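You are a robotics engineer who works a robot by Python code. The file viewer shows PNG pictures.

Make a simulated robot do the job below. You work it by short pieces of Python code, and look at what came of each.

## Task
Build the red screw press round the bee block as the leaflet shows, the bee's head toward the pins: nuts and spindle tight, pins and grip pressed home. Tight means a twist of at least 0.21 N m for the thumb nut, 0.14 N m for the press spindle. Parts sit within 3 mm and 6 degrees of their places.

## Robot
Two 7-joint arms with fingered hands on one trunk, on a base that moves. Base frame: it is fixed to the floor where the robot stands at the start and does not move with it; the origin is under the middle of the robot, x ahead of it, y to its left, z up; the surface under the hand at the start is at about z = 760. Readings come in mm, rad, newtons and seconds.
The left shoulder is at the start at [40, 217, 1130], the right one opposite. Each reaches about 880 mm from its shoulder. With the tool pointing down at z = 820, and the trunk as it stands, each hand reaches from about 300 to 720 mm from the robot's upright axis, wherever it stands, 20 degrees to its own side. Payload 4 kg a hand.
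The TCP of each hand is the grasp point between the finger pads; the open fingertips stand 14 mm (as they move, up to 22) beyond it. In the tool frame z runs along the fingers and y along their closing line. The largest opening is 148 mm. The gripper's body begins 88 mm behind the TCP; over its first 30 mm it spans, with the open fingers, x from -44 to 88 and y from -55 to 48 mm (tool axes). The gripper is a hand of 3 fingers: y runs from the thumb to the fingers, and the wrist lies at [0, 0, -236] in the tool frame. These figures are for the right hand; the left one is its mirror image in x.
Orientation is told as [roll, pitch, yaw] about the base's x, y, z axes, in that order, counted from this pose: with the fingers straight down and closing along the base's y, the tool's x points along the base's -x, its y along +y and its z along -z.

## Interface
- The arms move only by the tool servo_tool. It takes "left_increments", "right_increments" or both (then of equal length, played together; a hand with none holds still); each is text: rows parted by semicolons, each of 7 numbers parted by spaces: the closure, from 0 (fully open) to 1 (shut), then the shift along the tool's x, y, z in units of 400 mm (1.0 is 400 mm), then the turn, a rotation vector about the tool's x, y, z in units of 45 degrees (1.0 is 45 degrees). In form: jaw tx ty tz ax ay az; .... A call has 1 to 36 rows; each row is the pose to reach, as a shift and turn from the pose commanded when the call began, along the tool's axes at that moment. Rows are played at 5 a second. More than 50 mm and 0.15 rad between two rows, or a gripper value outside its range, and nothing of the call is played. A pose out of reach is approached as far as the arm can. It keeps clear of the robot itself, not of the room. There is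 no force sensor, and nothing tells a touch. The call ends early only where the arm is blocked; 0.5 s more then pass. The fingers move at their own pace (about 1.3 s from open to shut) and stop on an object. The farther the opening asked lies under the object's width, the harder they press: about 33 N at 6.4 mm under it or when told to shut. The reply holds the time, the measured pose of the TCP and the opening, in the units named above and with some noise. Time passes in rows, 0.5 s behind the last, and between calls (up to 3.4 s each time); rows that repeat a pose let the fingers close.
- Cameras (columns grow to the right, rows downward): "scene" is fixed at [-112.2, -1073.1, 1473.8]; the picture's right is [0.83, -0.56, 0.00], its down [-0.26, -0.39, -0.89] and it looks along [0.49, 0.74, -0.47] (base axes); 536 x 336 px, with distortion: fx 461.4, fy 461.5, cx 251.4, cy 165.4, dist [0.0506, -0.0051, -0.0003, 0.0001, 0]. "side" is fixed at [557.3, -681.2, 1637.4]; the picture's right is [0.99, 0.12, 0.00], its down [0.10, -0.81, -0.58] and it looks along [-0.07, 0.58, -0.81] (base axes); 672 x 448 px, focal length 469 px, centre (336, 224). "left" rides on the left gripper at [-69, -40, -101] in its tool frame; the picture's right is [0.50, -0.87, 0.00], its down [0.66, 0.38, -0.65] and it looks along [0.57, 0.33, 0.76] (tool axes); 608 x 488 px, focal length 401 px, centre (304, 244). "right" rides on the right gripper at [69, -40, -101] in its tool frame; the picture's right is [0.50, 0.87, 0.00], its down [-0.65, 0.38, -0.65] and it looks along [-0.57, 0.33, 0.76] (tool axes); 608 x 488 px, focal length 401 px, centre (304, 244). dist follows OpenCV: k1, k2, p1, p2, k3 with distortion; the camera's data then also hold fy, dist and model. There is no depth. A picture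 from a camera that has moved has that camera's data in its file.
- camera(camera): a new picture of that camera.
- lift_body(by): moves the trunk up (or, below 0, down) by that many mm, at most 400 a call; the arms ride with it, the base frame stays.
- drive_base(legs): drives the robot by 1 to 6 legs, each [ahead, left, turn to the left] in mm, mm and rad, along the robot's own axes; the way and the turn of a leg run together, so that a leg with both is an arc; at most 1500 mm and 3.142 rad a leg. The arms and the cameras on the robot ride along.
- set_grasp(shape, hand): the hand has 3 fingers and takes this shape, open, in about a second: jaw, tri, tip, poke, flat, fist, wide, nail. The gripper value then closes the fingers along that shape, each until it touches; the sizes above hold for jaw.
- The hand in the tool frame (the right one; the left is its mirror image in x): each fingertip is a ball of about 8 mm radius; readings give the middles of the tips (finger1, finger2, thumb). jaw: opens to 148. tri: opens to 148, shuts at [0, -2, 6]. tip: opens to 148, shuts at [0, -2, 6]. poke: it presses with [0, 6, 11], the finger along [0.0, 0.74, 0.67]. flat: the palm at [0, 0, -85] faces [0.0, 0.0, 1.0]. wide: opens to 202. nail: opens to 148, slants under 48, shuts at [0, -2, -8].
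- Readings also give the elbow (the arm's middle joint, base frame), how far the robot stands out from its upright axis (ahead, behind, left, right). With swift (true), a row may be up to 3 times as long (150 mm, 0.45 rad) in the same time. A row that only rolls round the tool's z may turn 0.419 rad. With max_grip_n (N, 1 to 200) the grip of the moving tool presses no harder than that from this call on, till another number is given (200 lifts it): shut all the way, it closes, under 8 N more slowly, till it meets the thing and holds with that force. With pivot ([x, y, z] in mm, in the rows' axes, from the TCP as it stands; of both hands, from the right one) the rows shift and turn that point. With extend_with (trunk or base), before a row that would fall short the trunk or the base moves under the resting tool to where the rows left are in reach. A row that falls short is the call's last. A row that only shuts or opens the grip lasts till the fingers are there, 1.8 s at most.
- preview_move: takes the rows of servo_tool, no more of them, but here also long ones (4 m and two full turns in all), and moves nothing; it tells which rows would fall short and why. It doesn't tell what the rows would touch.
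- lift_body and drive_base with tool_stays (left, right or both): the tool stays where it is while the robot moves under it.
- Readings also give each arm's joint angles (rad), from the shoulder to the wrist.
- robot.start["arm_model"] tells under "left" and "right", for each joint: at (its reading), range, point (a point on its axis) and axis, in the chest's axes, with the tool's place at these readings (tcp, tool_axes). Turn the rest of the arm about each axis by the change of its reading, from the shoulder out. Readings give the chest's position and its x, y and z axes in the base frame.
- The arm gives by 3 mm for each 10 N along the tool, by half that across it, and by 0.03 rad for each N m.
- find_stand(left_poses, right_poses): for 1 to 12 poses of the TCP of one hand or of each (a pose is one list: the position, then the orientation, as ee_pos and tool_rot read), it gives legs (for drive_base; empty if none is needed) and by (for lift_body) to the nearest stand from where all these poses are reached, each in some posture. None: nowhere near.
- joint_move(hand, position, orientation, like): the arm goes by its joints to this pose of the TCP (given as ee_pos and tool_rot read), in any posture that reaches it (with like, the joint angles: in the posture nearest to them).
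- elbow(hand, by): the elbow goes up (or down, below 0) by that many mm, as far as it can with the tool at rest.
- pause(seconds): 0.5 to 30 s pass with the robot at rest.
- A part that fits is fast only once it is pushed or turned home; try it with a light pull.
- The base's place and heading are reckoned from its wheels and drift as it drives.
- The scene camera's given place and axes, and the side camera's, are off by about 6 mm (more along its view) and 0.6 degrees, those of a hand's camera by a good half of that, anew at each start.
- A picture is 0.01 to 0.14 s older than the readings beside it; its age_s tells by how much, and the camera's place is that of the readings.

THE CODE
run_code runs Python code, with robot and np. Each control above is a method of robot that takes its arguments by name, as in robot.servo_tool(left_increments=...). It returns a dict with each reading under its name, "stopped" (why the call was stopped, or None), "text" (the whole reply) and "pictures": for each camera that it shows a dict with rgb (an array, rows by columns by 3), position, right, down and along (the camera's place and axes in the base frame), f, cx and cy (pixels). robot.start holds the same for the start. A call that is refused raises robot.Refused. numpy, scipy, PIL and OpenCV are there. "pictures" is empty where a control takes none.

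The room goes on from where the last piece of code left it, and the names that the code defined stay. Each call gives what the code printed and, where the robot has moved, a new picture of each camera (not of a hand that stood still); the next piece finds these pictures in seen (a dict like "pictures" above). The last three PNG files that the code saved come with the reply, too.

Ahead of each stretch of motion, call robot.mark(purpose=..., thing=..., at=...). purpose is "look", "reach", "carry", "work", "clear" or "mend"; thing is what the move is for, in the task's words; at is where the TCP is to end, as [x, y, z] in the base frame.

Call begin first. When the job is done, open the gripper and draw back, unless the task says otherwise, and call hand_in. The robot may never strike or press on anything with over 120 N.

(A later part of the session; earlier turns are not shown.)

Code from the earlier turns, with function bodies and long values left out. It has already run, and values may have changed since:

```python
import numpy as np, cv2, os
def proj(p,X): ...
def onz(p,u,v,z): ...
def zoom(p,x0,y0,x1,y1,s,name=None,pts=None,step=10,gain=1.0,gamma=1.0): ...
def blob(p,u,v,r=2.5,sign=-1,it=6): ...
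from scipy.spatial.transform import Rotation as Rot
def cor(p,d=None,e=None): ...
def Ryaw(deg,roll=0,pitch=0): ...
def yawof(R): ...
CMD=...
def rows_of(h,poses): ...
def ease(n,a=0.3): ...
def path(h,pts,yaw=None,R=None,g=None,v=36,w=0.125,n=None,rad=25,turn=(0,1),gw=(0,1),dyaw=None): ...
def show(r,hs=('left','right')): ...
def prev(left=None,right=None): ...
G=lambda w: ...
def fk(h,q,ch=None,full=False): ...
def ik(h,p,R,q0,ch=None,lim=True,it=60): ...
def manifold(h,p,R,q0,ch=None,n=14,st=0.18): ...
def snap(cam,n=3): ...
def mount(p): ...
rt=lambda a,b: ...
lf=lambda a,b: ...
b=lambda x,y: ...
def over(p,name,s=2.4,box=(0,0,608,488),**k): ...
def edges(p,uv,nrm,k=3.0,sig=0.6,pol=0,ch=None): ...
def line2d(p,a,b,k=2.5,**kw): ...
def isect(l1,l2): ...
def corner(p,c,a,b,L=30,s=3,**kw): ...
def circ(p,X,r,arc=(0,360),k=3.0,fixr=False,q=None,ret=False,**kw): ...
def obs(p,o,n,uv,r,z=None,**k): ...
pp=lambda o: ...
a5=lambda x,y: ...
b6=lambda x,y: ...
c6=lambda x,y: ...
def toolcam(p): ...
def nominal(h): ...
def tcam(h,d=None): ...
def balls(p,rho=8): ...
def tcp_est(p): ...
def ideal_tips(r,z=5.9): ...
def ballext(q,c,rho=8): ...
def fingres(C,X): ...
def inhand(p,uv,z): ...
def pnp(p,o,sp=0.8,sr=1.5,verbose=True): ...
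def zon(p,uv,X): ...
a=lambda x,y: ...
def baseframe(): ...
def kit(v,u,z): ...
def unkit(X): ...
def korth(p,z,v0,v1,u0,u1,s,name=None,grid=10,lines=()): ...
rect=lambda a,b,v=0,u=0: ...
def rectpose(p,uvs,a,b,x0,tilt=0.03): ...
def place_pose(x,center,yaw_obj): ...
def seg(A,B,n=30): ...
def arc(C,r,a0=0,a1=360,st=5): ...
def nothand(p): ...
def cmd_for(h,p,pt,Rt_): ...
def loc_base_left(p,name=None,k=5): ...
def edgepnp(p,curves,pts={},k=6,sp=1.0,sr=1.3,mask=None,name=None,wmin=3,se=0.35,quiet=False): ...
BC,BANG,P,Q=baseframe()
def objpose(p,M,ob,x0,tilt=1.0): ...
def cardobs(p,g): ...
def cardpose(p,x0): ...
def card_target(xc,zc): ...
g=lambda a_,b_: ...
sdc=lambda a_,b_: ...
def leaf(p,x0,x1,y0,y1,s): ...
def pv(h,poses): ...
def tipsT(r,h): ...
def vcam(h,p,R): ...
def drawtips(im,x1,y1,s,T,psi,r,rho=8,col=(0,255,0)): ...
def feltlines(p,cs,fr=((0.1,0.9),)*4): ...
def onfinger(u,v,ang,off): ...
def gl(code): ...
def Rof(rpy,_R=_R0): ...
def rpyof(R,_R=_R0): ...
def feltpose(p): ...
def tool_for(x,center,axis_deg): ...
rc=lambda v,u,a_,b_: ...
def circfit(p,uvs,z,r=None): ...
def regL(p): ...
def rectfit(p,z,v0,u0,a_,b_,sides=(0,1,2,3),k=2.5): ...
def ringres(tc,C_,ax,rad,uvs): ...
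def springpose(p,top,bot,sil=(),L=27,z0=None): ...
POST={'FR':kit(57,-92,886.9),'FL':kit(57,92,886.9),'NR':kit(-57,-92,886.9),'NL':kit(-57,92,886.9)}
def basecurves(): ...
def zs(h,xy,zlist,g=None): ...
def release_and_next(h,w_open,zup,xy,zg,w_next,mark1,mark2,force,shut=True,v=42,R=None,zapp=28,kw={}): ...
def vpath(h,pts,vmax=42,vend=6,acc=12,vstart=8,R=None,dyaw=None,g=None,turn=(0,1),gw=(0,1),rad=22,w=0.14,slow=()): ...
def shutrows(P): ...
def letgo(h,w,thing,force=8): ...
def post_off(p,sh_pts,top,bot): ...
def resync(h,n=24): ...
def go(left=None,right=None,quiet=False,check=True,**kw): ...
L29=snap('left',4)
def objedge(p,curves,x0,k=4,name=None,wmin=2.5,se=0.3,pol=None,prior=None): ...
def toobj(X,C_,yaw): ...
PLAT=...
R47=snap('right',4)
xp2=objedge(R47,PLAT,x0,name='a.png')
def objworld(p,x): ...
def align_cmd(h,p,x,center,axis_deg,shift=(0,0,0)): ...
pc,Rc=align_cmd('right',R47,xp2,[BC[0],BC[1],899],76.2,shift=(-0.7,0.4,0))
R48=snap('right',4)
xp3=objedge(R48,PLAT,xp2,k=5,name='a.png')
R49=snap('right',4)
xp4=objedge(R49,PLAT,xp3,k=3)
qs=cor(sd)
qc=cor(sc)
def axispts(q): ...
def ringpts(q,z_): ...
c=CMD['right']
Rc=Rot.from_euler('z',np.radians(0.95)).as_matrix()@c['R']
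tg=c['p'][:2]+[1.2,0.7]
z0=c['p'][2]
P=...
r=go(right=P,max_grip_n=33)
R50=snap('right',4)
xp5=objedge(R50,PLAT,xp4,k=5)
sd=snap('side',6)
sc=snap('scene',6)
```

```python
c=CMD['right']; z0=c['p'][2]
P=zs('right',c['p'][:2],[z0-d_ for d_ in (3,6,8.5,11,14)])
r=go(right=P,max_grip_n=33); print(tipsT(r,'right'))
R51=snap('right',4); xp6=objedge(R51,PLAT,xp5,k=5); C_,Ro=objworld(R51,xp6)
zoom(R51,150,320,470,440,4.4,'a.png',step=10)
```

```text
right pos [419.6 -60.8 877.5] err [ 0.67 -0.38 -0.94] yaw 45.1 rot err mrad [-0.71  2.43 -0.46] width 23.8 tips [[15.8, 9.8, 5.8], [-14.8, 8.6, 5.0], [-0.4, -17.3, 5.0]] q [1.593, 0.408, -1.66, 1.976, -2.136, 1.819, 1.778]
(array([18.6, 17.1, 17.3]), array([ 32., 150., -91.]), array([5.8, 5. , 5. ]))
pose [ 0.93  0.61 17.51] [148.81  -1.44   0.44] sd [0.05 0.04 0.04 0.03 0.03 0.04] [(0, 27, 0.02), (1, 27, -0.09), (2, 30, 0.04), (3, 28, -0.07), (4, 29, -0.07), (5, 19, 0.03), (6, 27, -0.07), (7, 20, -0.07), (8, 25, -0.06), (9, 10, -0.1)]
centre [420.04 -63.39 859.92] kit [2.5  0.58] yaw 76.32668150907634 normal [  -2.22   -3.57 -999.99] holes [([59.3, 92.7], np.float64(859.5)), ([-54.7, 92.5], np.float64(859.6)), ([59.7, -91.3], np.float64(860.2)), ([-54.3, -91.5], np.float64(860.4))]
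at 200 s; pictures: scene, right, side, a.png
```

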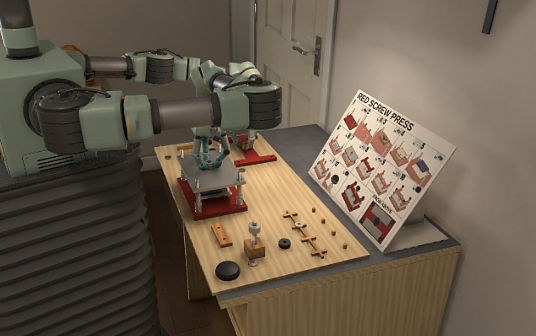

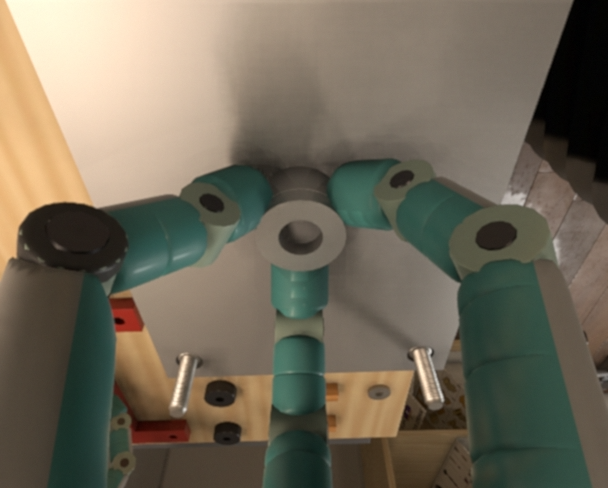

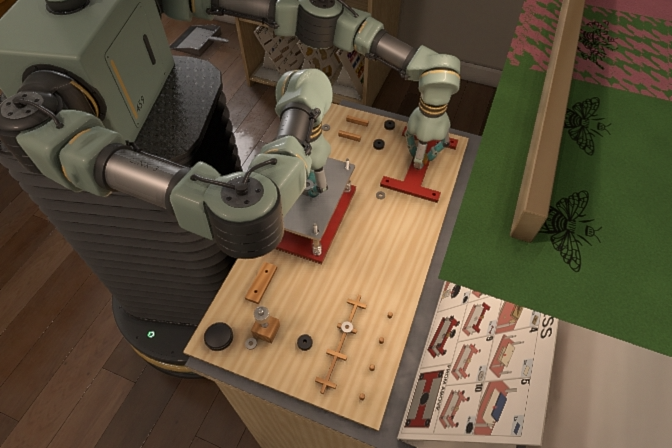

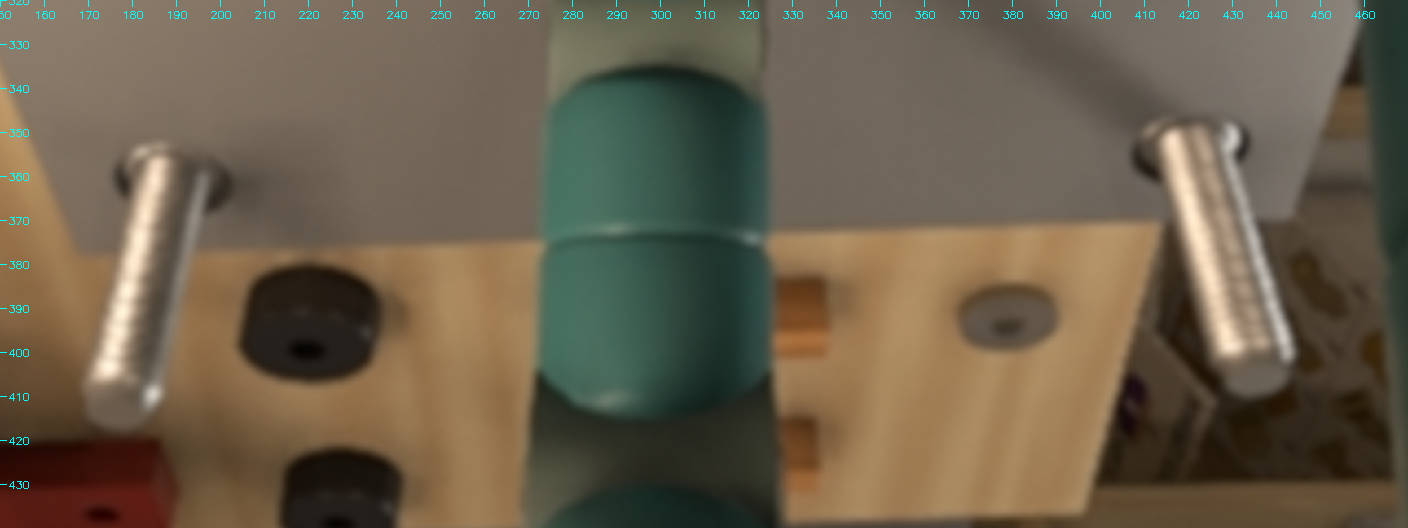

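```python
c=CMD['right']; z0=c['p'][2]
P=zs('right',c['p'][:2],[z0-d_ for d_ in (5,13,22,30,36,39.5,41.5)])
r=go(right=P,max_grip_n=33); print(tipsT(r,'right'))
R52=snap('right',4); xp7=objedge(R52,PLAT,xp6,k=5); C_,Ro=objworld(R52,xp7)
sc=snap('scene',6); zoom(sc,170,130,260,225,10,'b.png')
```

```text
right pos [419.3 -60.9 839.9] err [ 0.37 -0.48  2.96] yaw 45.0 rot err mrad [ 0.71  1.02 -2.46] width 24.2 tips [[15.8, 9.8, 5.8], [-14.8, 8.6, 5.0], [-0.4, -17.3, 5.0]] q [1.52, 0.403, -1.696, 1.96, -2.201, 1.768, 1.799]
(array([18.6, 17.1, 17.3]), array([ 32., 150., -91.]), array([5.8, 5. , 5. ]))
pose [ 0.93  0.52 17.13] [148.95  -1.55   0.3 ] sd [0.05 0.04 0.04 0.03 0.03 0.04] [(0, 24, -0.06), (1, 24, -0.13), (2, 30, 0.04), (3, 28, -0.07), (4, 30, -0.2), (5, 19, 0.07), (6, 29, -0.09), (7, 28, -0.33), (8, 25, -0.07), (9, 10, -0.08)]
centre [419.2  -62.51 821.66] kit [1.47 1.24] yaw 76.0704090180519 normal [   -1.34     0.19 -1000.  ] holes [([58.7, 93.1], np.float64(821.6)), ([-55.3, 93.4], np.float64(821.7)), ([58.3, -90.9], np.float64(821.6)), ([-55.7, -90.6], np.float64(821.8))]
at 202 s; pictures: scene, right, side, b.png
```

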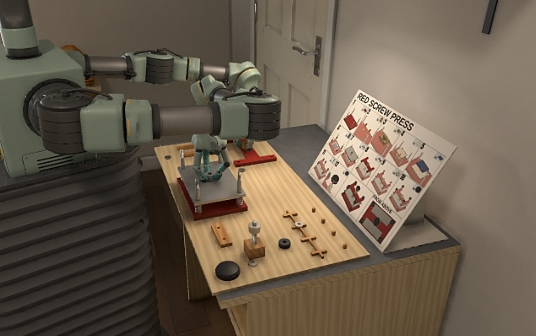

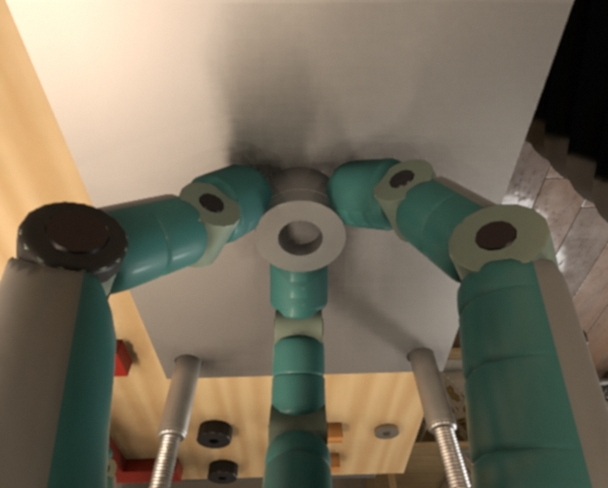

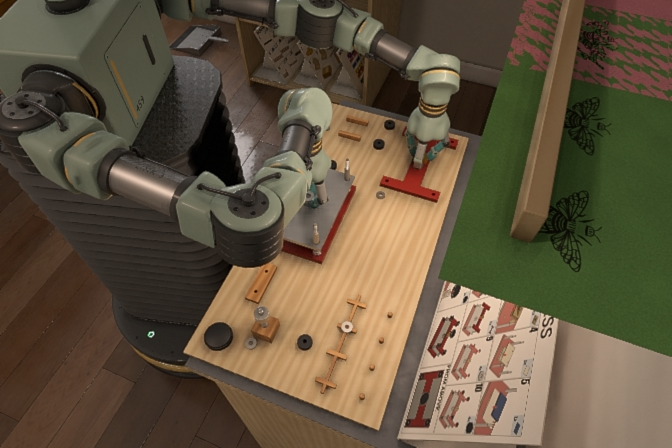

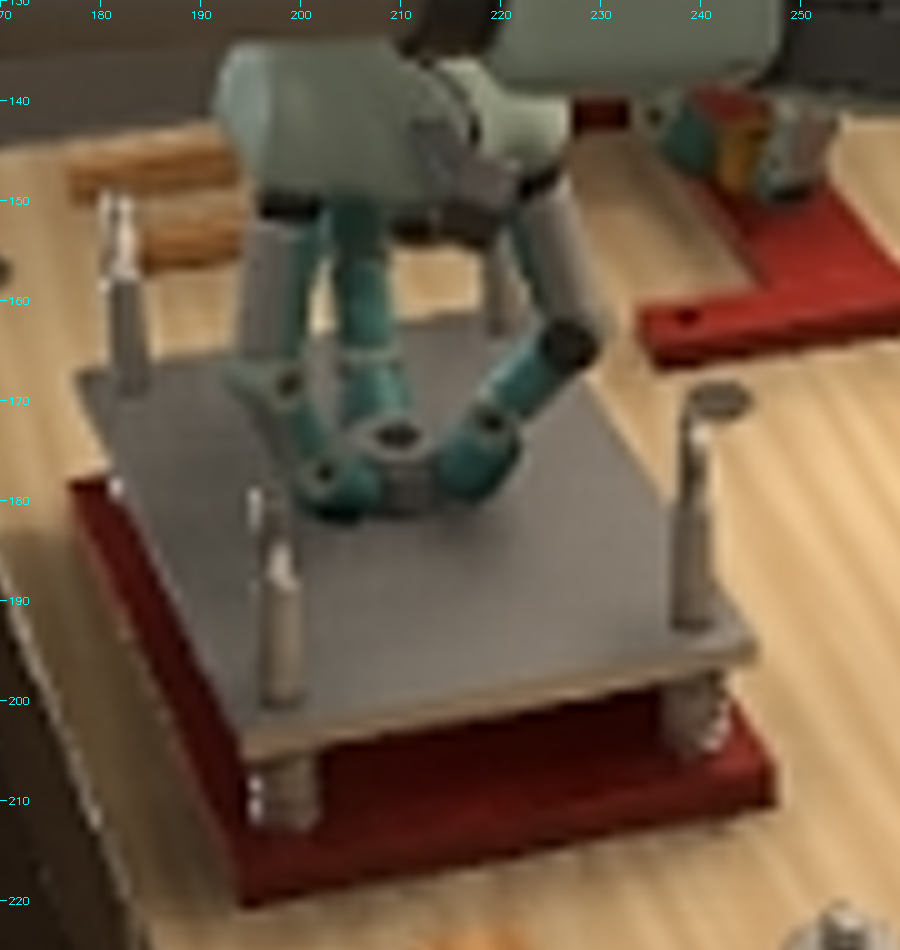

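```python
YOKE=[seg([104.3,-66,0],[104.3,-20,0]),seg([104.3,20,0],[104.3,66,0]),seg([78.5,-66,0],[78.5,-26,0]),seg([78.5,26,0],[78.5,66,0]),seg([81,71,0],[102,71,0],15),seg([81,-71,0],[102,-71,0],15),
      seg([-60,21,0],[-15,21,0]),seg([-60,-21,0],[-15,-21,0]),seg([35,21,0],[72,21,0]),seg([35,-21,0],[72,-21,0]),
      arc([92,57,0],4.55,0,360,12),arc([92,-57,0],4.55,0,360,12),arc([0,0,-15.1],6.45,0,360,10),arc([0,0,-15.1],16.1,140,220,6)]
xy0=objedge(L29,YOKE,[0,0,14.5,np.radians(30),0,0],k=5,name='a.png'); objworld(L29,xy0)
pt,Rt_=tool_for(np.r_[xy0[:4],0,0],[BC[0],BC[1],887+12+9],256.2); print(pt,yawof(Rt_))
```

```text
pose [ 0.25  0.7  15.04] [29.69  0.22  0.21] sd [0.08 0.05 0.11 0.02 0.04 0.04] [(0, 30, -0.09), (1, 30, 0.04), (2, 30, 0.04), (3, 30, -0.21), (4, 15, 0.04), (5, 15, -0.07), (6, 25, -0.18), (7, 11, 0.09), (8, 22, 0.11), (9, 30, -0.06), (10, 30, 0.16), (11, 30, 0.17), (12, 36, -0.21), (13, 11, -0.07)]
centre [665.97 128.52 779.82] kit [195.58 245.6 ] yaw -103.57862447265066 normal [    1.07     0.13 -1000.  ] holes [([138.9, 153.4], np.float64(779.7)), ([252.9, 153.8], np.float64(779.8)), ([138.2, 337.4], np.float64(779.8)), ([252.2, 337.8], np.float64(779.9))]
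[418.08 -62.93 923.04] 105.8851142176158
at 202 s; pictures: a.png
```

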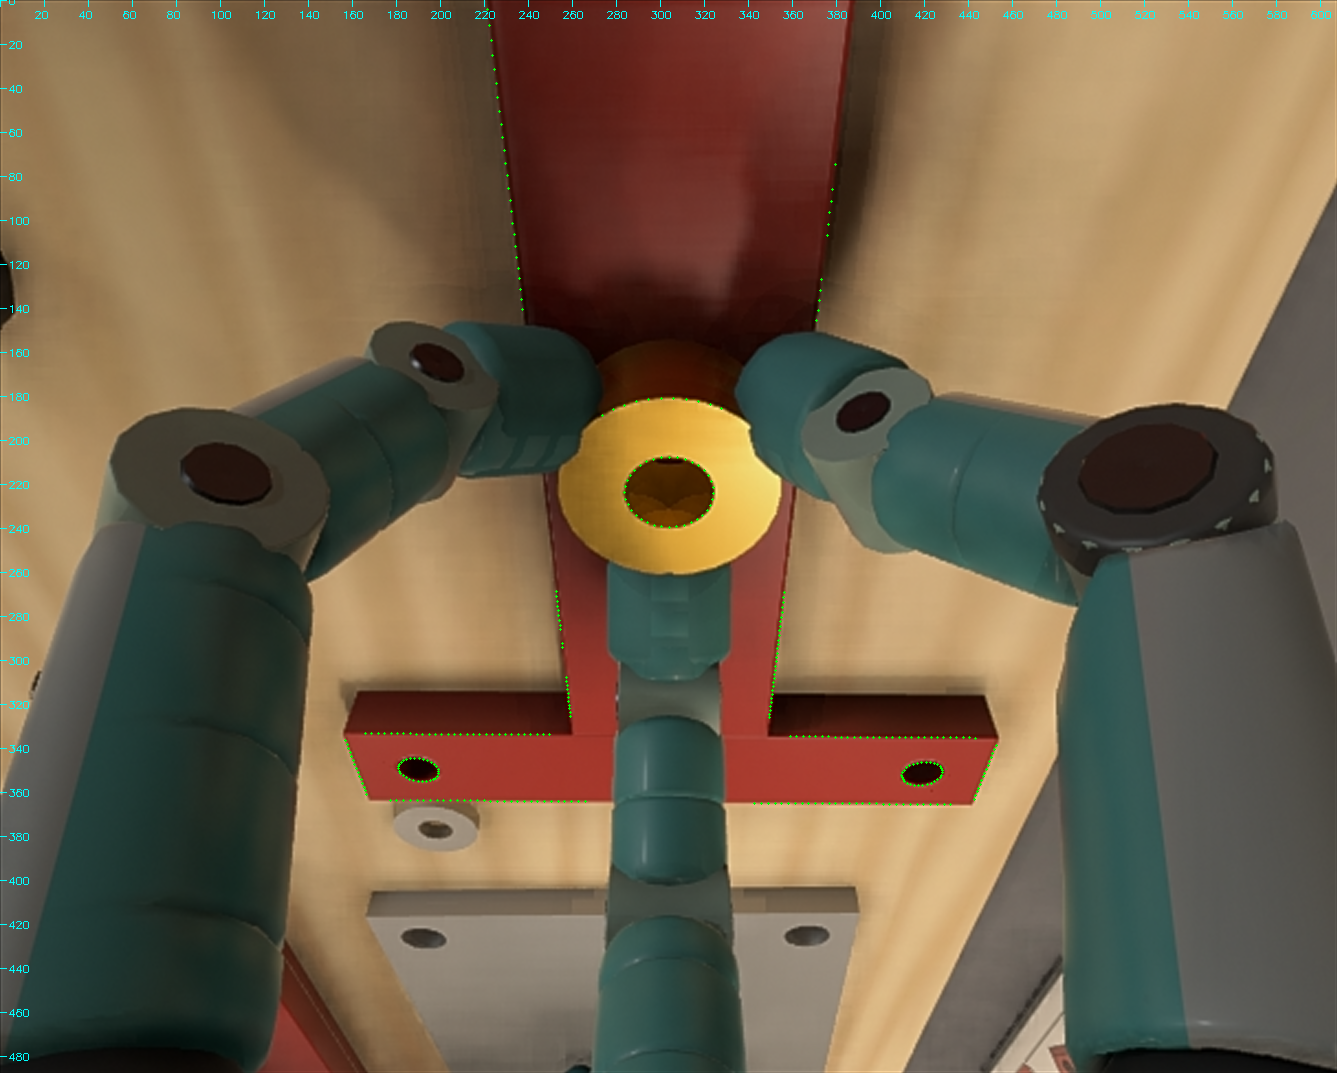

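```python
c=CMD['right']; robot.mark(purpose='clear',thing='platen',at=np.round(c['p']).tolist())
r=go(right=[(c['p']+[0,0,2.5],c['R'],G(48))],max_grip_n=33,quiet=True)
c=CMD['right']
Rr=vpath('right',[[*c['p'][:2],925],[500,-250,920],[533.2,-330,875]],R=Ryaw(46.2),g=0.0,turn=(0.3,1),gw=(0.4,1),vmax=42,rad=24)
c=CMD['left']; tg=pt[:2]-np.array([-1.0,-2.0])
L=vpath('left',[[*c['p'][:2],938],[*tg,938],[*tg,pt[2]+2]],R=Ryaw(yawof(Rt_)),vmax=32,acc=6,vstart=4,vend=4,rad=18,turn=(0.4,0.9))
print(len(Rr),len(L))
robot.mark(purpose='carry',thing='yoke',at=[round(tg[0]),round(tg[1]),887])
r=go(left=L,right=Rr,max_grip_n=33); print(tipsT(r,'left'))
L30=snap('left',4); over(L30,'a.png',2); print(tcp_est(L30)[0])
R53=snap('right',4); over(R53,'b.png',2)
```

```text
12 19
left pos [418.6 -60.3 925. ] err [-0.48  0.63 -0.04] yaw 105.5 rot err mrad [ 0.15  3.16 -6.04] width 27.1 tips [[-16.7, 9.8, 4.5], [17.7, 10.6, 4.6], [-0.3, -19.4, 4.7]] q [1.56, 0.089, -1.463, 1.744, -2.262, 2.063, 1.23]
right pos [ 531.6 -330.5  875.5] err [-1.6 -0.5  0.5] yaw 46.1 rot err mrad [ 0.72 -0.69 -1.34] width 147.2 tips [[71.2, 40.5, 5.7], [-70.9, 40.6, 6.7], [-0.1, -81.9, 6.4]] q [1.658, 0.883, -1.775, 1.58, -2.046, 1.716, 0.93]
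(array([19.4, 20.6, 19.4]), array([150.,  31., -91.]), array([4.5, 4.6, 4.7]))
[418.76 -60.52 925.05]
at 208 s; pictures: scene, right, left, side, a.png, b.png
```

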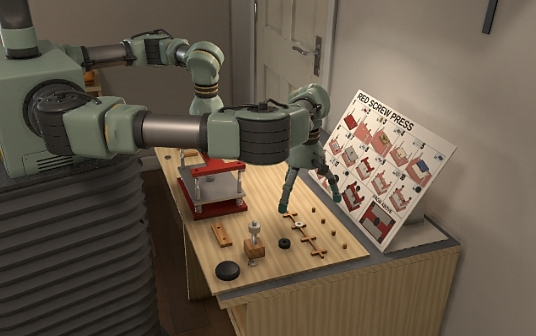

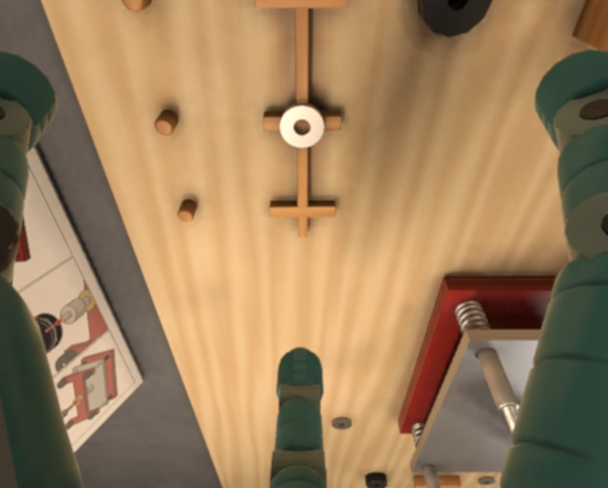

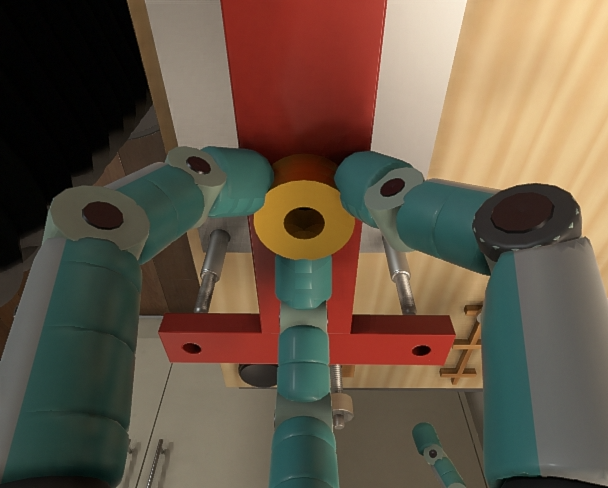

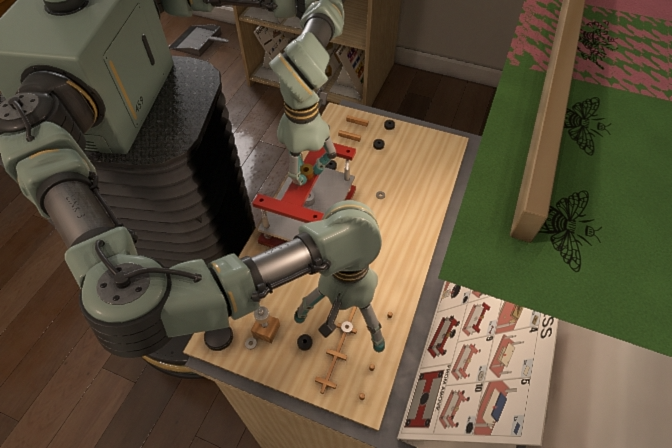

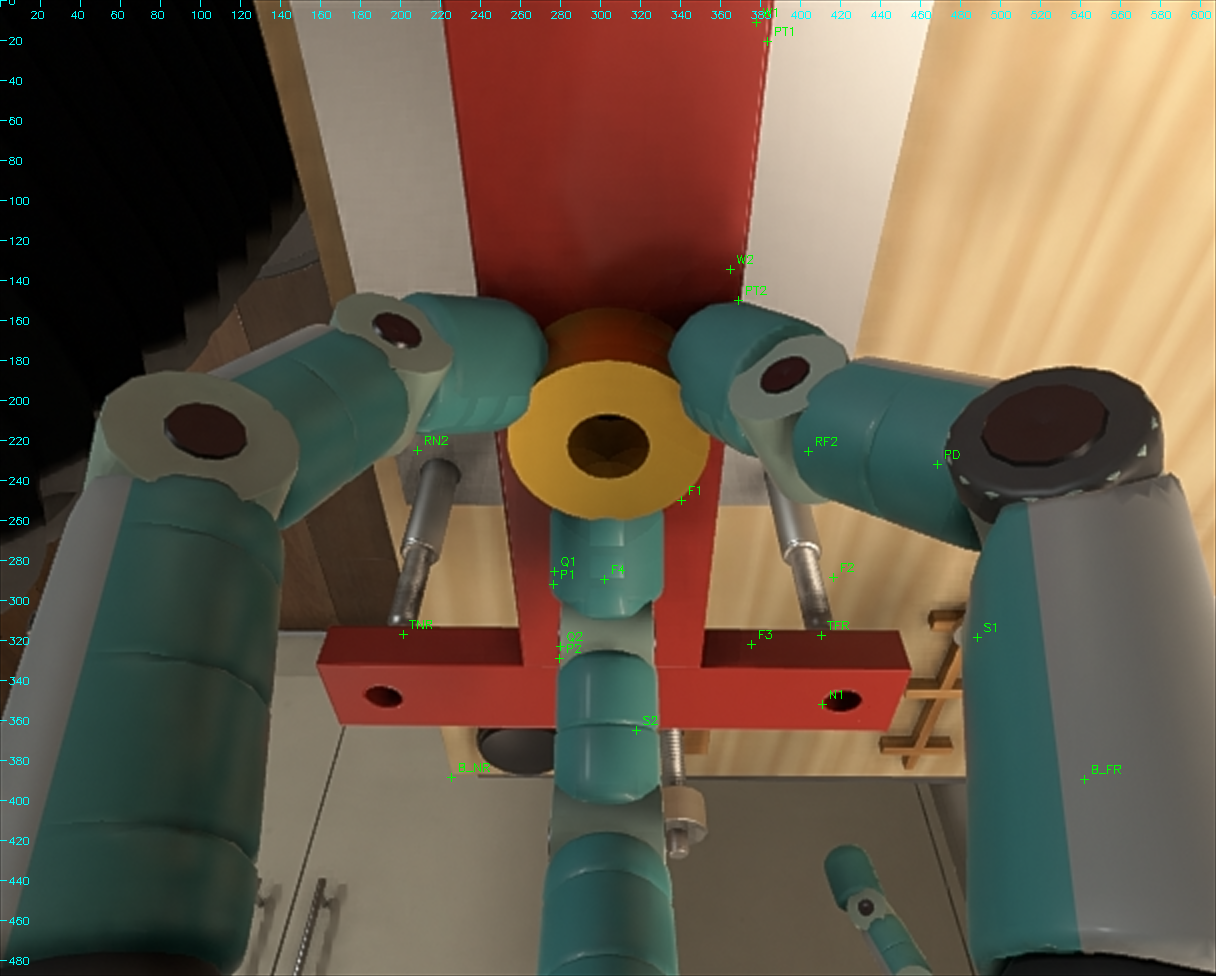

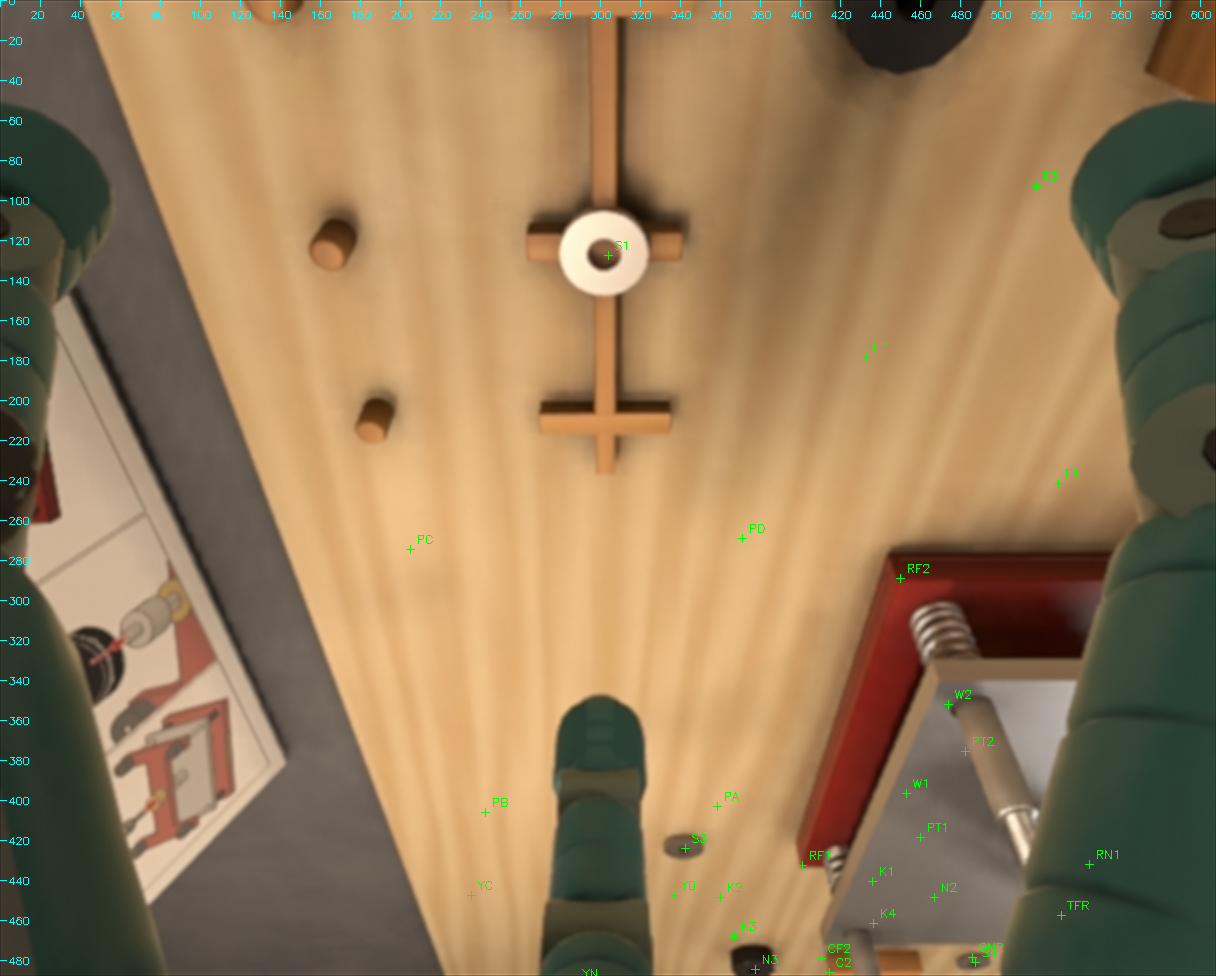

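```python
def postsil(p,P_,rad,z0,z1,n=20):
    cpos=cor(p)['position']; d_=(P_[:2]-cpos[:2]); D_=np.linalg.norm(d_); d_/=D_; n_=np.array([-d_[1],d_[0]]); out=[]
    for sg in (1,-1):
        xy=P_[:2]+rad*(sg*n_*np.sqrt(1-(rad/D_)**2)-d_*rad/D_); out.append(seg([*xy,z0],[*xy,z1],n))
    return out
xy1=objedge(L30,YOKE,xy0,k=4)
def regyoke(p,zp,name=None,z1=880,quiet=False):
    p.pop('e',None)
    cur=[seg(kit(71,-20,zp),kit(71,55,zp)),seg(kit(-71,-20,zp),kit(-71,55,zp)),seg(kit(-48,-105.7,zp),kit(-36,-105.7,zp),12),seg(kit(48,-105.7,zp),kit(36,-105.7,zp),12)]
    for k_ in ('NR','FR'): cur+=postsil(p,POST[k_],5.9,zp+14,856)+postsil(p,POST[k_],3.95,864,z1)
    edgepnp(p,cur,{},k=4,mask=nothand(p),name=name,sp=1.5,sr=3,se=0.25,quiet=quiet)
for zp in (820,821,822,823):
    regyoke(L30,zp); print(zp,tcp_est(L30)[0]); objworld(L30,xy1)
regyoke(L30,821.5,quiet=True); q=cor(L30)
pts=[]
for k_ in ('NR','FR'):
    for c_ in postsil(L30,POST[k_],5.9,822,859)+postsil(L30,POST[k_],3.95,861,886): pts+=list(proj(q,c_[0]))
    pts+=list(proj(q,arc(np.r_[POST[k_][:2],859.5],5.6,0,360,20)[0]))
zoom(L30,180,215,440,335,5.4,'a.png',pts,step=10)
```

```text
pose [ 0.17  0.55 15.26] [29.27  0.31  0.64] sd [0.08 0.05 0.11 0.02 0.04 0.04] [(0, 30, -0.08), (1, 30, -0.07), (2, 30, 0.05), (3, 30, 0.12), (4, 15, 0.16), (5, 14, -0.15), (6, 26, -0.2), (7, 26, 0.18), (8, 30, -0.08), (9, 30, 0.05), (10, 30, 0.18), (11, 30, 0.06), (12, 36, -0.2), (13, 10, 0.04)]
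e [ 0.09 -0.64  2.53  3.99 -0.84  1.07] [(0, 25, 0.12), (1, 26, 0.01), (2, 11, 0.13), (3, 11, 0.24), (4, 20, -0.13), (5, 18, 0.12), (6, 20, 0.24), (7, 20, -0.19), (8, 15, -0.0), (9, 20, -0.0), (10, 19, 1.12), (11, 20, -0.13)] {}
820 [418.55 -62.09 923.03]
centre [417.99 -62.42 907.77] kit [0.28 1.03] yaw -103.55502347648827 normal [   7.06   -3.09 -999.97] holes [([-56.3, -91.2], np.float64(907.5)), ([57.7, -90.7], np.float64(908.3)), ([-57.1, 92.8], np.float64(907.2)), ([56.9, 93.3], np.float64(908.1))]
e [ 0.15  0.03  1.8   3.96 -0.59  1.15] [(0, 25, 0.12), (1, 26, -0.01), (2, 11, 0.15), (3, 11, 0.23), (4, 20, -0.06), (5, 18, 0.12), (6, 20, 0.18), (7, 19, -0.13), (8, 15, -0.11), (9, 19, 0.01), (10, 20, 1.32), (11, 20, -0.12)] {}
821 [418.57 -62.13 924.02]
centre [418.01 -62.45 908.76] kit [0.3  1.01] yaw -103.56141937659342 normal [   6.83   -3.01 -999.97] holes [([-56.3, -91.2], np.float64(908.5)), ([57.7, -90.8], np.float64(909.3)), ([-57.1, 92.8], np.float64(908.2)), ([56.9, 93.2], np.float64(909.1))]
e [ 0.11  0.65  1.06  4.09 -0.75  1.14] [(0, 25, 0.12), (1, 26, -0.0), (2, 11, 0.14), (3, 11, 0.23), (4, 20, -0.13), (5, 19, 0.12), (6, 20, 0.12), (7, 19, -0.13), (8, 14, 0.01), (9, 19, 0.01), (10, 19, 1.26), (11, 20, -0.11)] {}
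822 [418.55 -62.11 925.  ]
centre [418.   -62.44 909.74] kit [0.29 1.01] yaw -103.55566197645636 normal [   6.93   -3.15 -999.97] holes [([-56.3, -91.2], np.float64(909.4)), ([57.7, -90.7], np.float64(910.3)), ([-57.1, 92.8], np.float64(909.2)), ([56.9, 93.3], np.float64(910.0))]
e [ 0.14  1.28  0.31  4.15 -0.59  1.2 ] [(0, 25, 0.11), (1, 26, -0.0), (2, 11, 0.24), (3, 11, 0.25), (4, 20, -0.13), (5, 17, 0.12), (6, 20, 0.25), (7, 18, -0.13), (8, 15, -0.11), (9, 20, 0.01), (10, 18, 1.33), (11, 20, -0.1)] {}
823 [418.57 -62.11 925.98]
centre [418.01 -62.44 910.71] kit [0.3  1.02] yaw -103.55888487219896 normal [   6.76   -3.17 -999.97] holes [([-56.3, -91.2], np.float64(910.4)), ([57.7, -90.7], np.float64(911.3)), ([-57.1, 92.8], np.float64(910.2)), ([56.9, 93.3], np.float64(911.0))]
at 208 s; pictures: a.png
```

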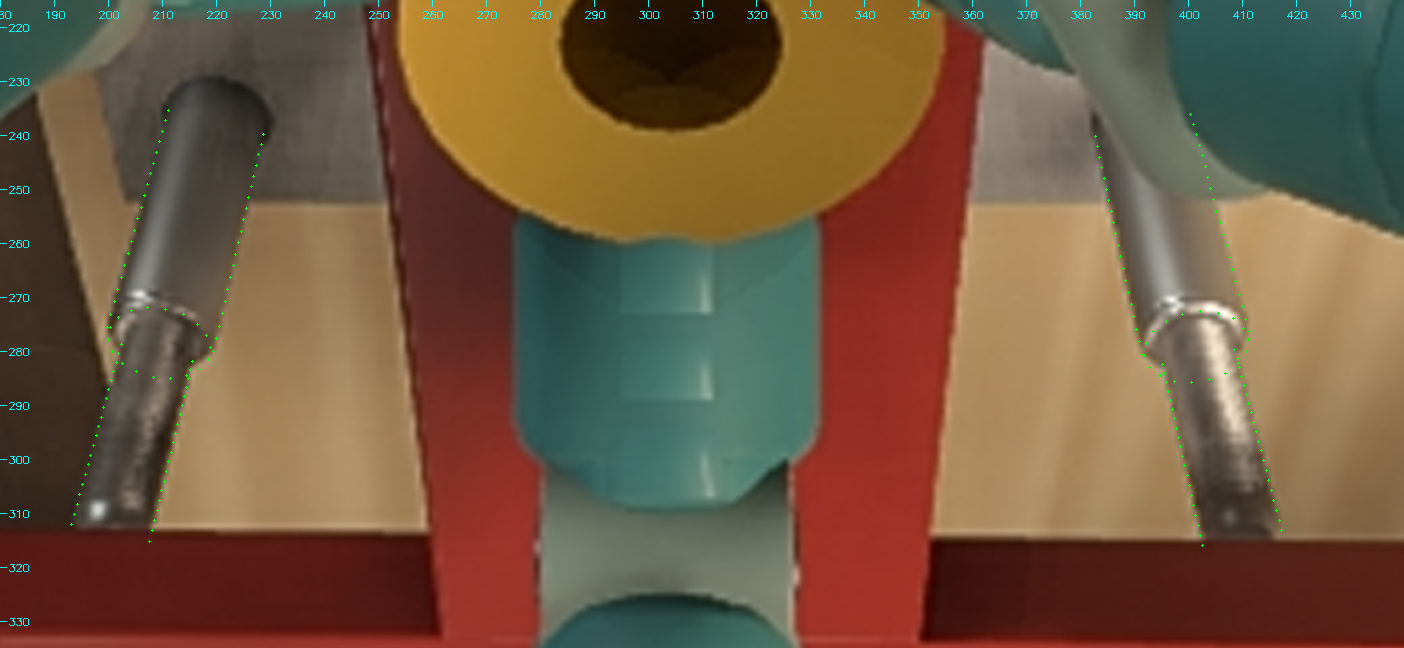

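```python
sd=snap('side',10); qs=cor(sd); sc=snap('scene',10); qc=cor(sc)
def ringpts(q,z_,rad=4.6): return [proj(q,np.r_[P_[:2],z_]+rad*np.array([np.cos(t_),np.sin(t_),0])) for P_ in POST.values() for t_ in np.linspace(0,6.28,10)]
zoom(sd,245,140,365,245,11,'b.png',axispts(qs)+ringpts(qs,909.3))
zoom(sc,180,145,255,215,12,'a.png',axispts(qc)+ringpts(qc,909.3))
regyoke(L30,821.6,quiet=True); C_,Ro=objworld(L30,xy1)
for k_,uv in (('FL',(347,152)),('FR',(314.6,217)),('NR',(261,202))):
    ob=blob(sd,*uv,3.0); X=onz(qs,*ob,909.3); print(k_,ob,unkit(X))
```

```text
centre [417.99 -62.42 909.34] kit [0.28 1.03] yaw -103.5559110475991 normal [   7.01   -3.21 -999.97] holes [([-56.3, -91.2], np.float64(909.0)), ([57.7, -90.7], np.float64(909.9)), ([-57.1, 92.8], np.float64(908.8)), ([56.9, 93.3], np.float64(909.6))]
FL (348.17428715148566, 151.27792168445058) [57.13 95.45]
FR (315.1499528706883, 216.47706546115108) [ 56.69 -88.78]
NR (261.4581417314146, 200.12667180876073) [-57.37 -89.48]
at 208 s; pictures: b.png, a.png
```

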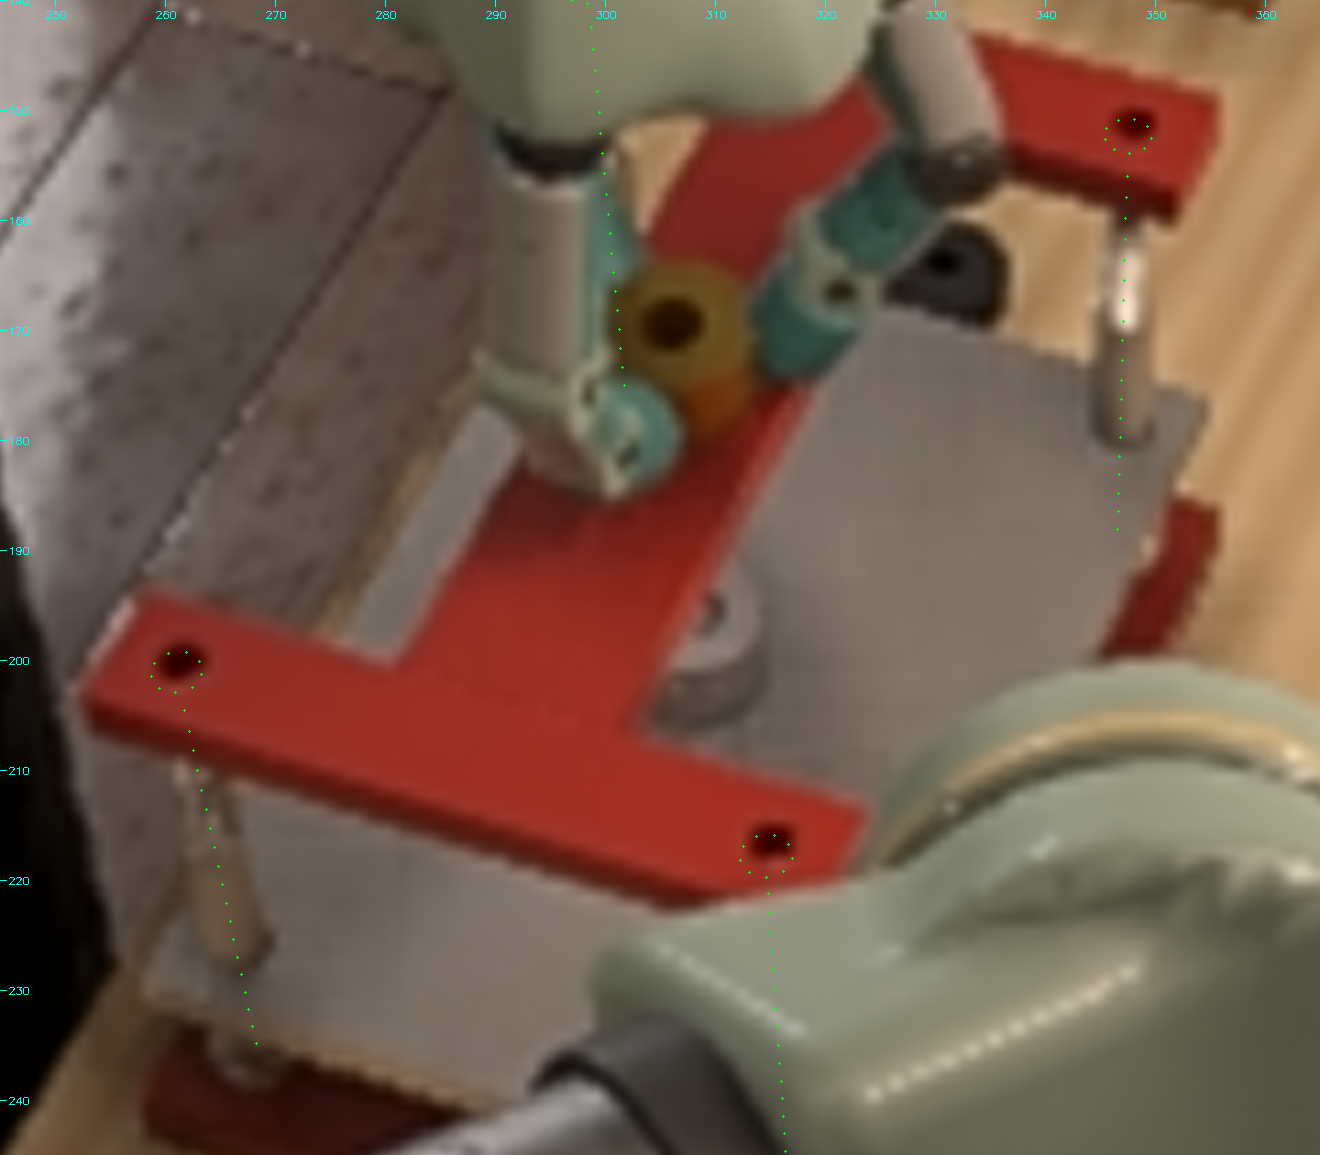

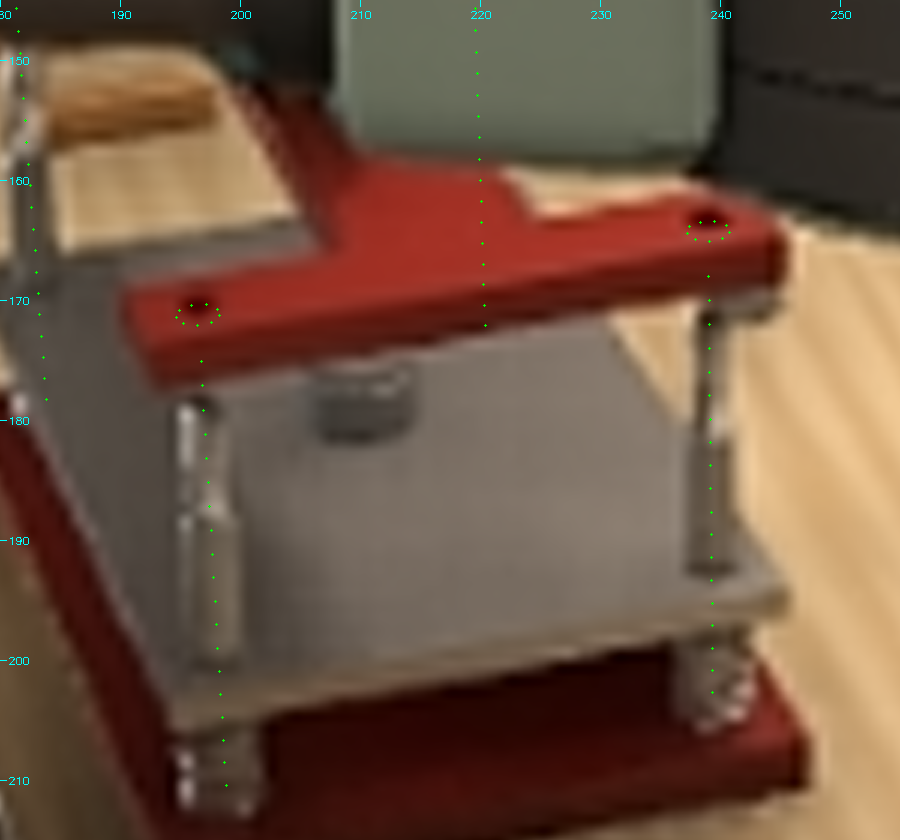

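```python
pc,Rc=align_cmd('left',L30,xy1,[BC[0]-0.05,BC[1]-0.1,902],256.2); print(pc,pc-CMD['left']['p'],rpyof(Rc))
r=go(left=path('left',[pc],R=Rc,n=3),max_grip_n=33)
L31=snap('left',5); xy2=objedge(L31,YOKE,xy1,k=4); regyoke(L31,821.6,z1=874); print(tcp_est(L31)[0]); C_,Ro=objworld(L31,xy2)
sd=snap('side',10); qs=cor(sd)
for k_,uv in (('FL',(347.7,153.7)),('FR',(315,218.6)),('NR',(261.6,202.4))):
    ob=blob(sd,*uv,3.0); X=onz(qs,*ob,C_[2]+2); print(k_,ob,unkit(X))
zoom(L31,150,215,470,380,4.4,'a.png',step=10)
```

```text
[418.62 -62.02 917.69] [-0.46 -1.09 -7.35] [ 0.01 -0.01  1.84]
left pos [419.  -60.  918.2] err [0.38 2.02 0.51] yaw 105.6 rot err mrad [ 0.81  4.52 -0.74] width 27.1 tips [[-16.7, 9.8, 4.5], [17.2, 12.0, 5.4], [-0.3, -19.4, 4.7]] q [1.548, 0.086, -1.473, 1.733, -2.264, 2.058, 1.227]
pose [ 0.21  0.63 15.28] [29.67  0.38  0.68] sd [0.08 0.05 0.1  0.02 0.04 0.04] [(0, 30, -0.07), (1, 29, 0.04), (2, 30, 0.05), (3, 30, -0.03), (4, 15, 0.05), (5, 15, -0.08), (6, 26, -0.21), (7, 26, 0.17), (8, 30, 0.04), (9, 30, 0.04), (10, 30, 0.17), (11, 30, 0.18), (12, 36, -0.2), (13, 10, 0.04)]
e [-0.82  0.08  1.25  3.29  0.1   2.02] [(0, 26, 0.13), (1, 26, 0.0), (2, 12, 0.13), (3, 12, 0.12), (4, 20, -0.15), (5, 18, 0.1), (6, 20, 0.35), (7, 19, -0.27), (8, 18, -0.0), (9, 19, 0.12), (10, 19, 0.01), (11, 20, -0.12)] {}
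[418.4  -62.37 917.2 ]
centre [417.66 -62.69 901.93] kit [0.03 0.69] yaw -103.90287409820125 normal [    1.13     0.24 -1000.  ] holes [([-57.1, -91.2], np.float64(901.8)), ([56.9, -91.4], np.float64(901.9)), ([-56.8, 92.8], np.float64(901.9)), ([57.2, 92.6], np.float64(902.0))]
FL (348.13623779457737, 153.8542853985467) [57.96 93.23]
FR (314.894392137971, 219.01529867201356) [ 56.86 -91.  ]
NR (261.7056736155825, 202.32615869624658) [-57.   -90.74]
at 210 s; pictures: scene, left, side, a.png
```

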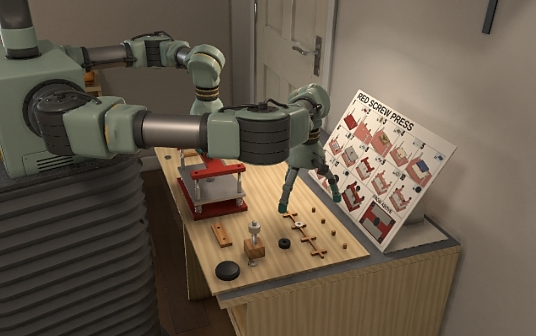

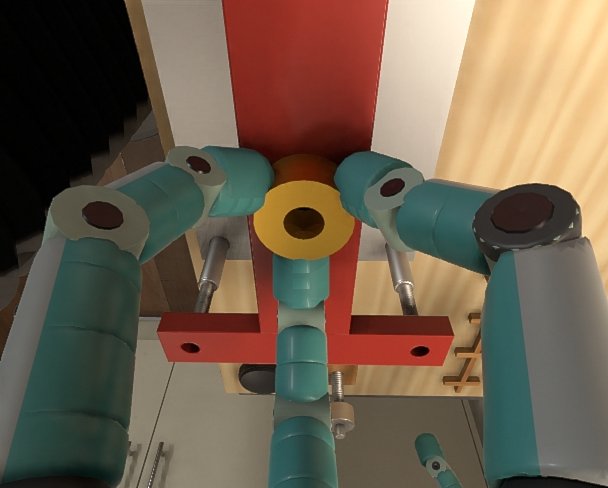

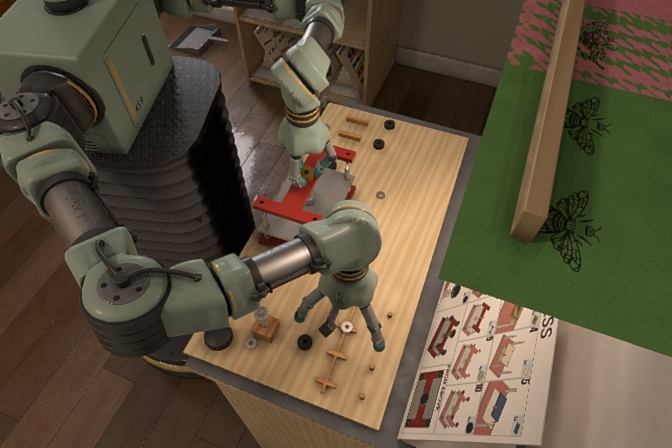

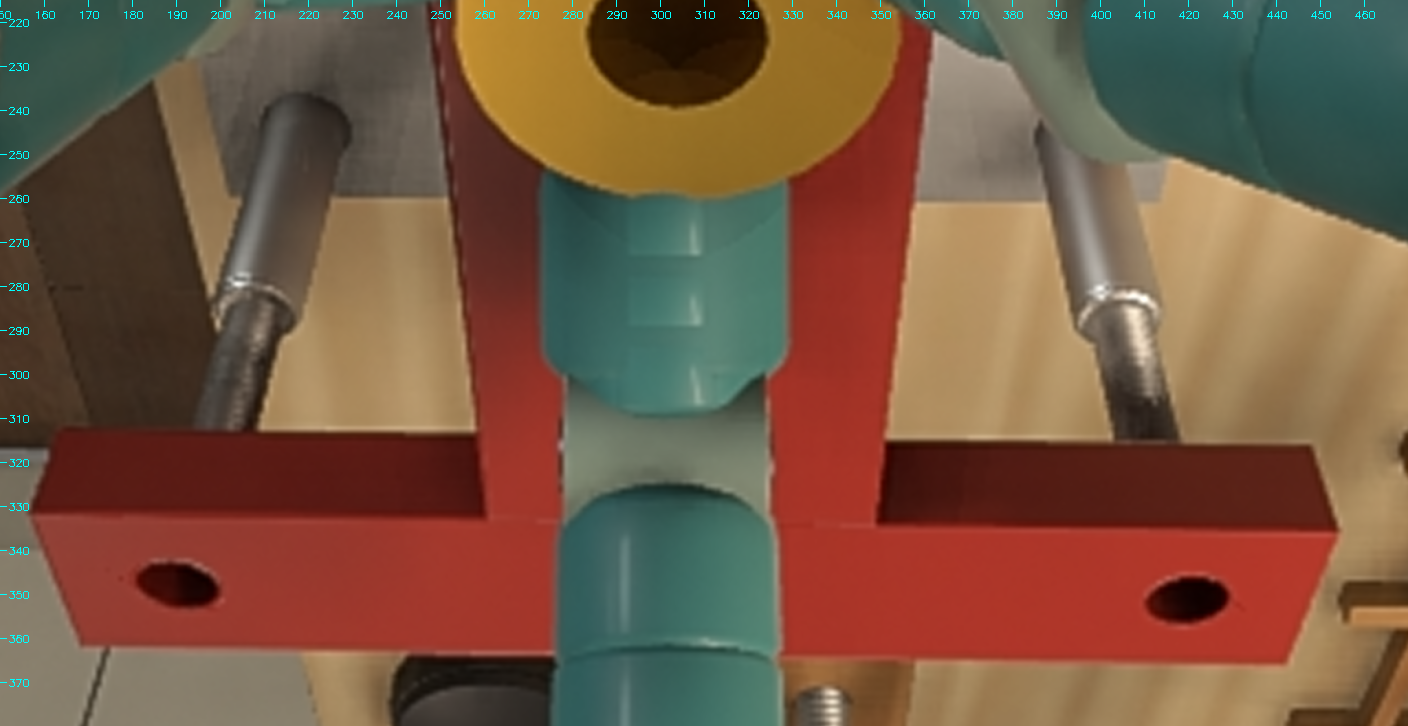

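```python
c=CMD['left']; tg=c['p'][:2]+[-0.2,-0.8]; z0=c['p'][2]
P=zs('left',tg,[z0-d_ for d_ in (0.5,2,4,6,8.5,11)])
r=go(left=P,max_grip_n=33)
L32=snap('left',5); xy3=objedge(L32,YOKE,xy2,k=5); regyoke(L32,821.6,z1=868); print(tcp_est(L32)[0]); C_,Ro=objworld(L32,xy3)
zoom(L32,150,215,470,380,4.4,'a.png',step=10)
```

```text
left pos [419.8 -62.4 906.8] err [1.38 0.42 0.11] yaw 105.6 rot err mrad [ 0.81  4.52 -0.74] width 27.1 tips [[-16.7, 9.8, 4.5], [16.8, 11.3, 5.3], [-0.3, -19.4, 4.7]] q [1.529, 0.084, -1.487, 1.731, -2.278, 2.04, 1.234]
pose [ 0.22  0.54 15.29] [29.37  0.25  0.71] sd [0.08 0.05 0.1  0.02 0.04 0.04] [(0, 30, -0.09), (1, 30, 0.11), (2, 30, 0.1), (3, 30, -0.21), (4, 15, 0.04), (5, 15, -0.07), (6, 26, -0.2), (7, 26, 0.19), (8, 30, -0.01), (9, 30, 0.05), (10, 27, 0.29), (11, 26, 0.23), (12, 36, -0.31), (13, 10, 0.01)]
e [-0.57 -1.38  0.7   3.7  -2.02  1.06] [(0, 26, 0.2), (1, 26, -0.05), (2, 12, 0.0), (3, 12, 0.11), (4, 20, -0.16), (5, 14, 0.15), (6, 16, 0.34), (7, 17, -0.66), (8, 19, 0.0), (9, 20, 0.12), (10, 20, 0.26), (11, 14, -0.37)] {}
[418.59 -63.1  905.73]
centre [417.94 -63.42 890.45] kit [0.47 0.05] yaw -103.595733016239 normal [    0.81     1.7  -1000.  ] holes [([-56.2, -92.1], np.float64(890.3)), ([57.8, -91.7], np.float64(890.3)), ([-56.9, 91.9], np.float64(890.6)), ([57.1, 92.3], np.float64(890.6))]
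at 212 s; pictures: scene, left, side, a.png
```

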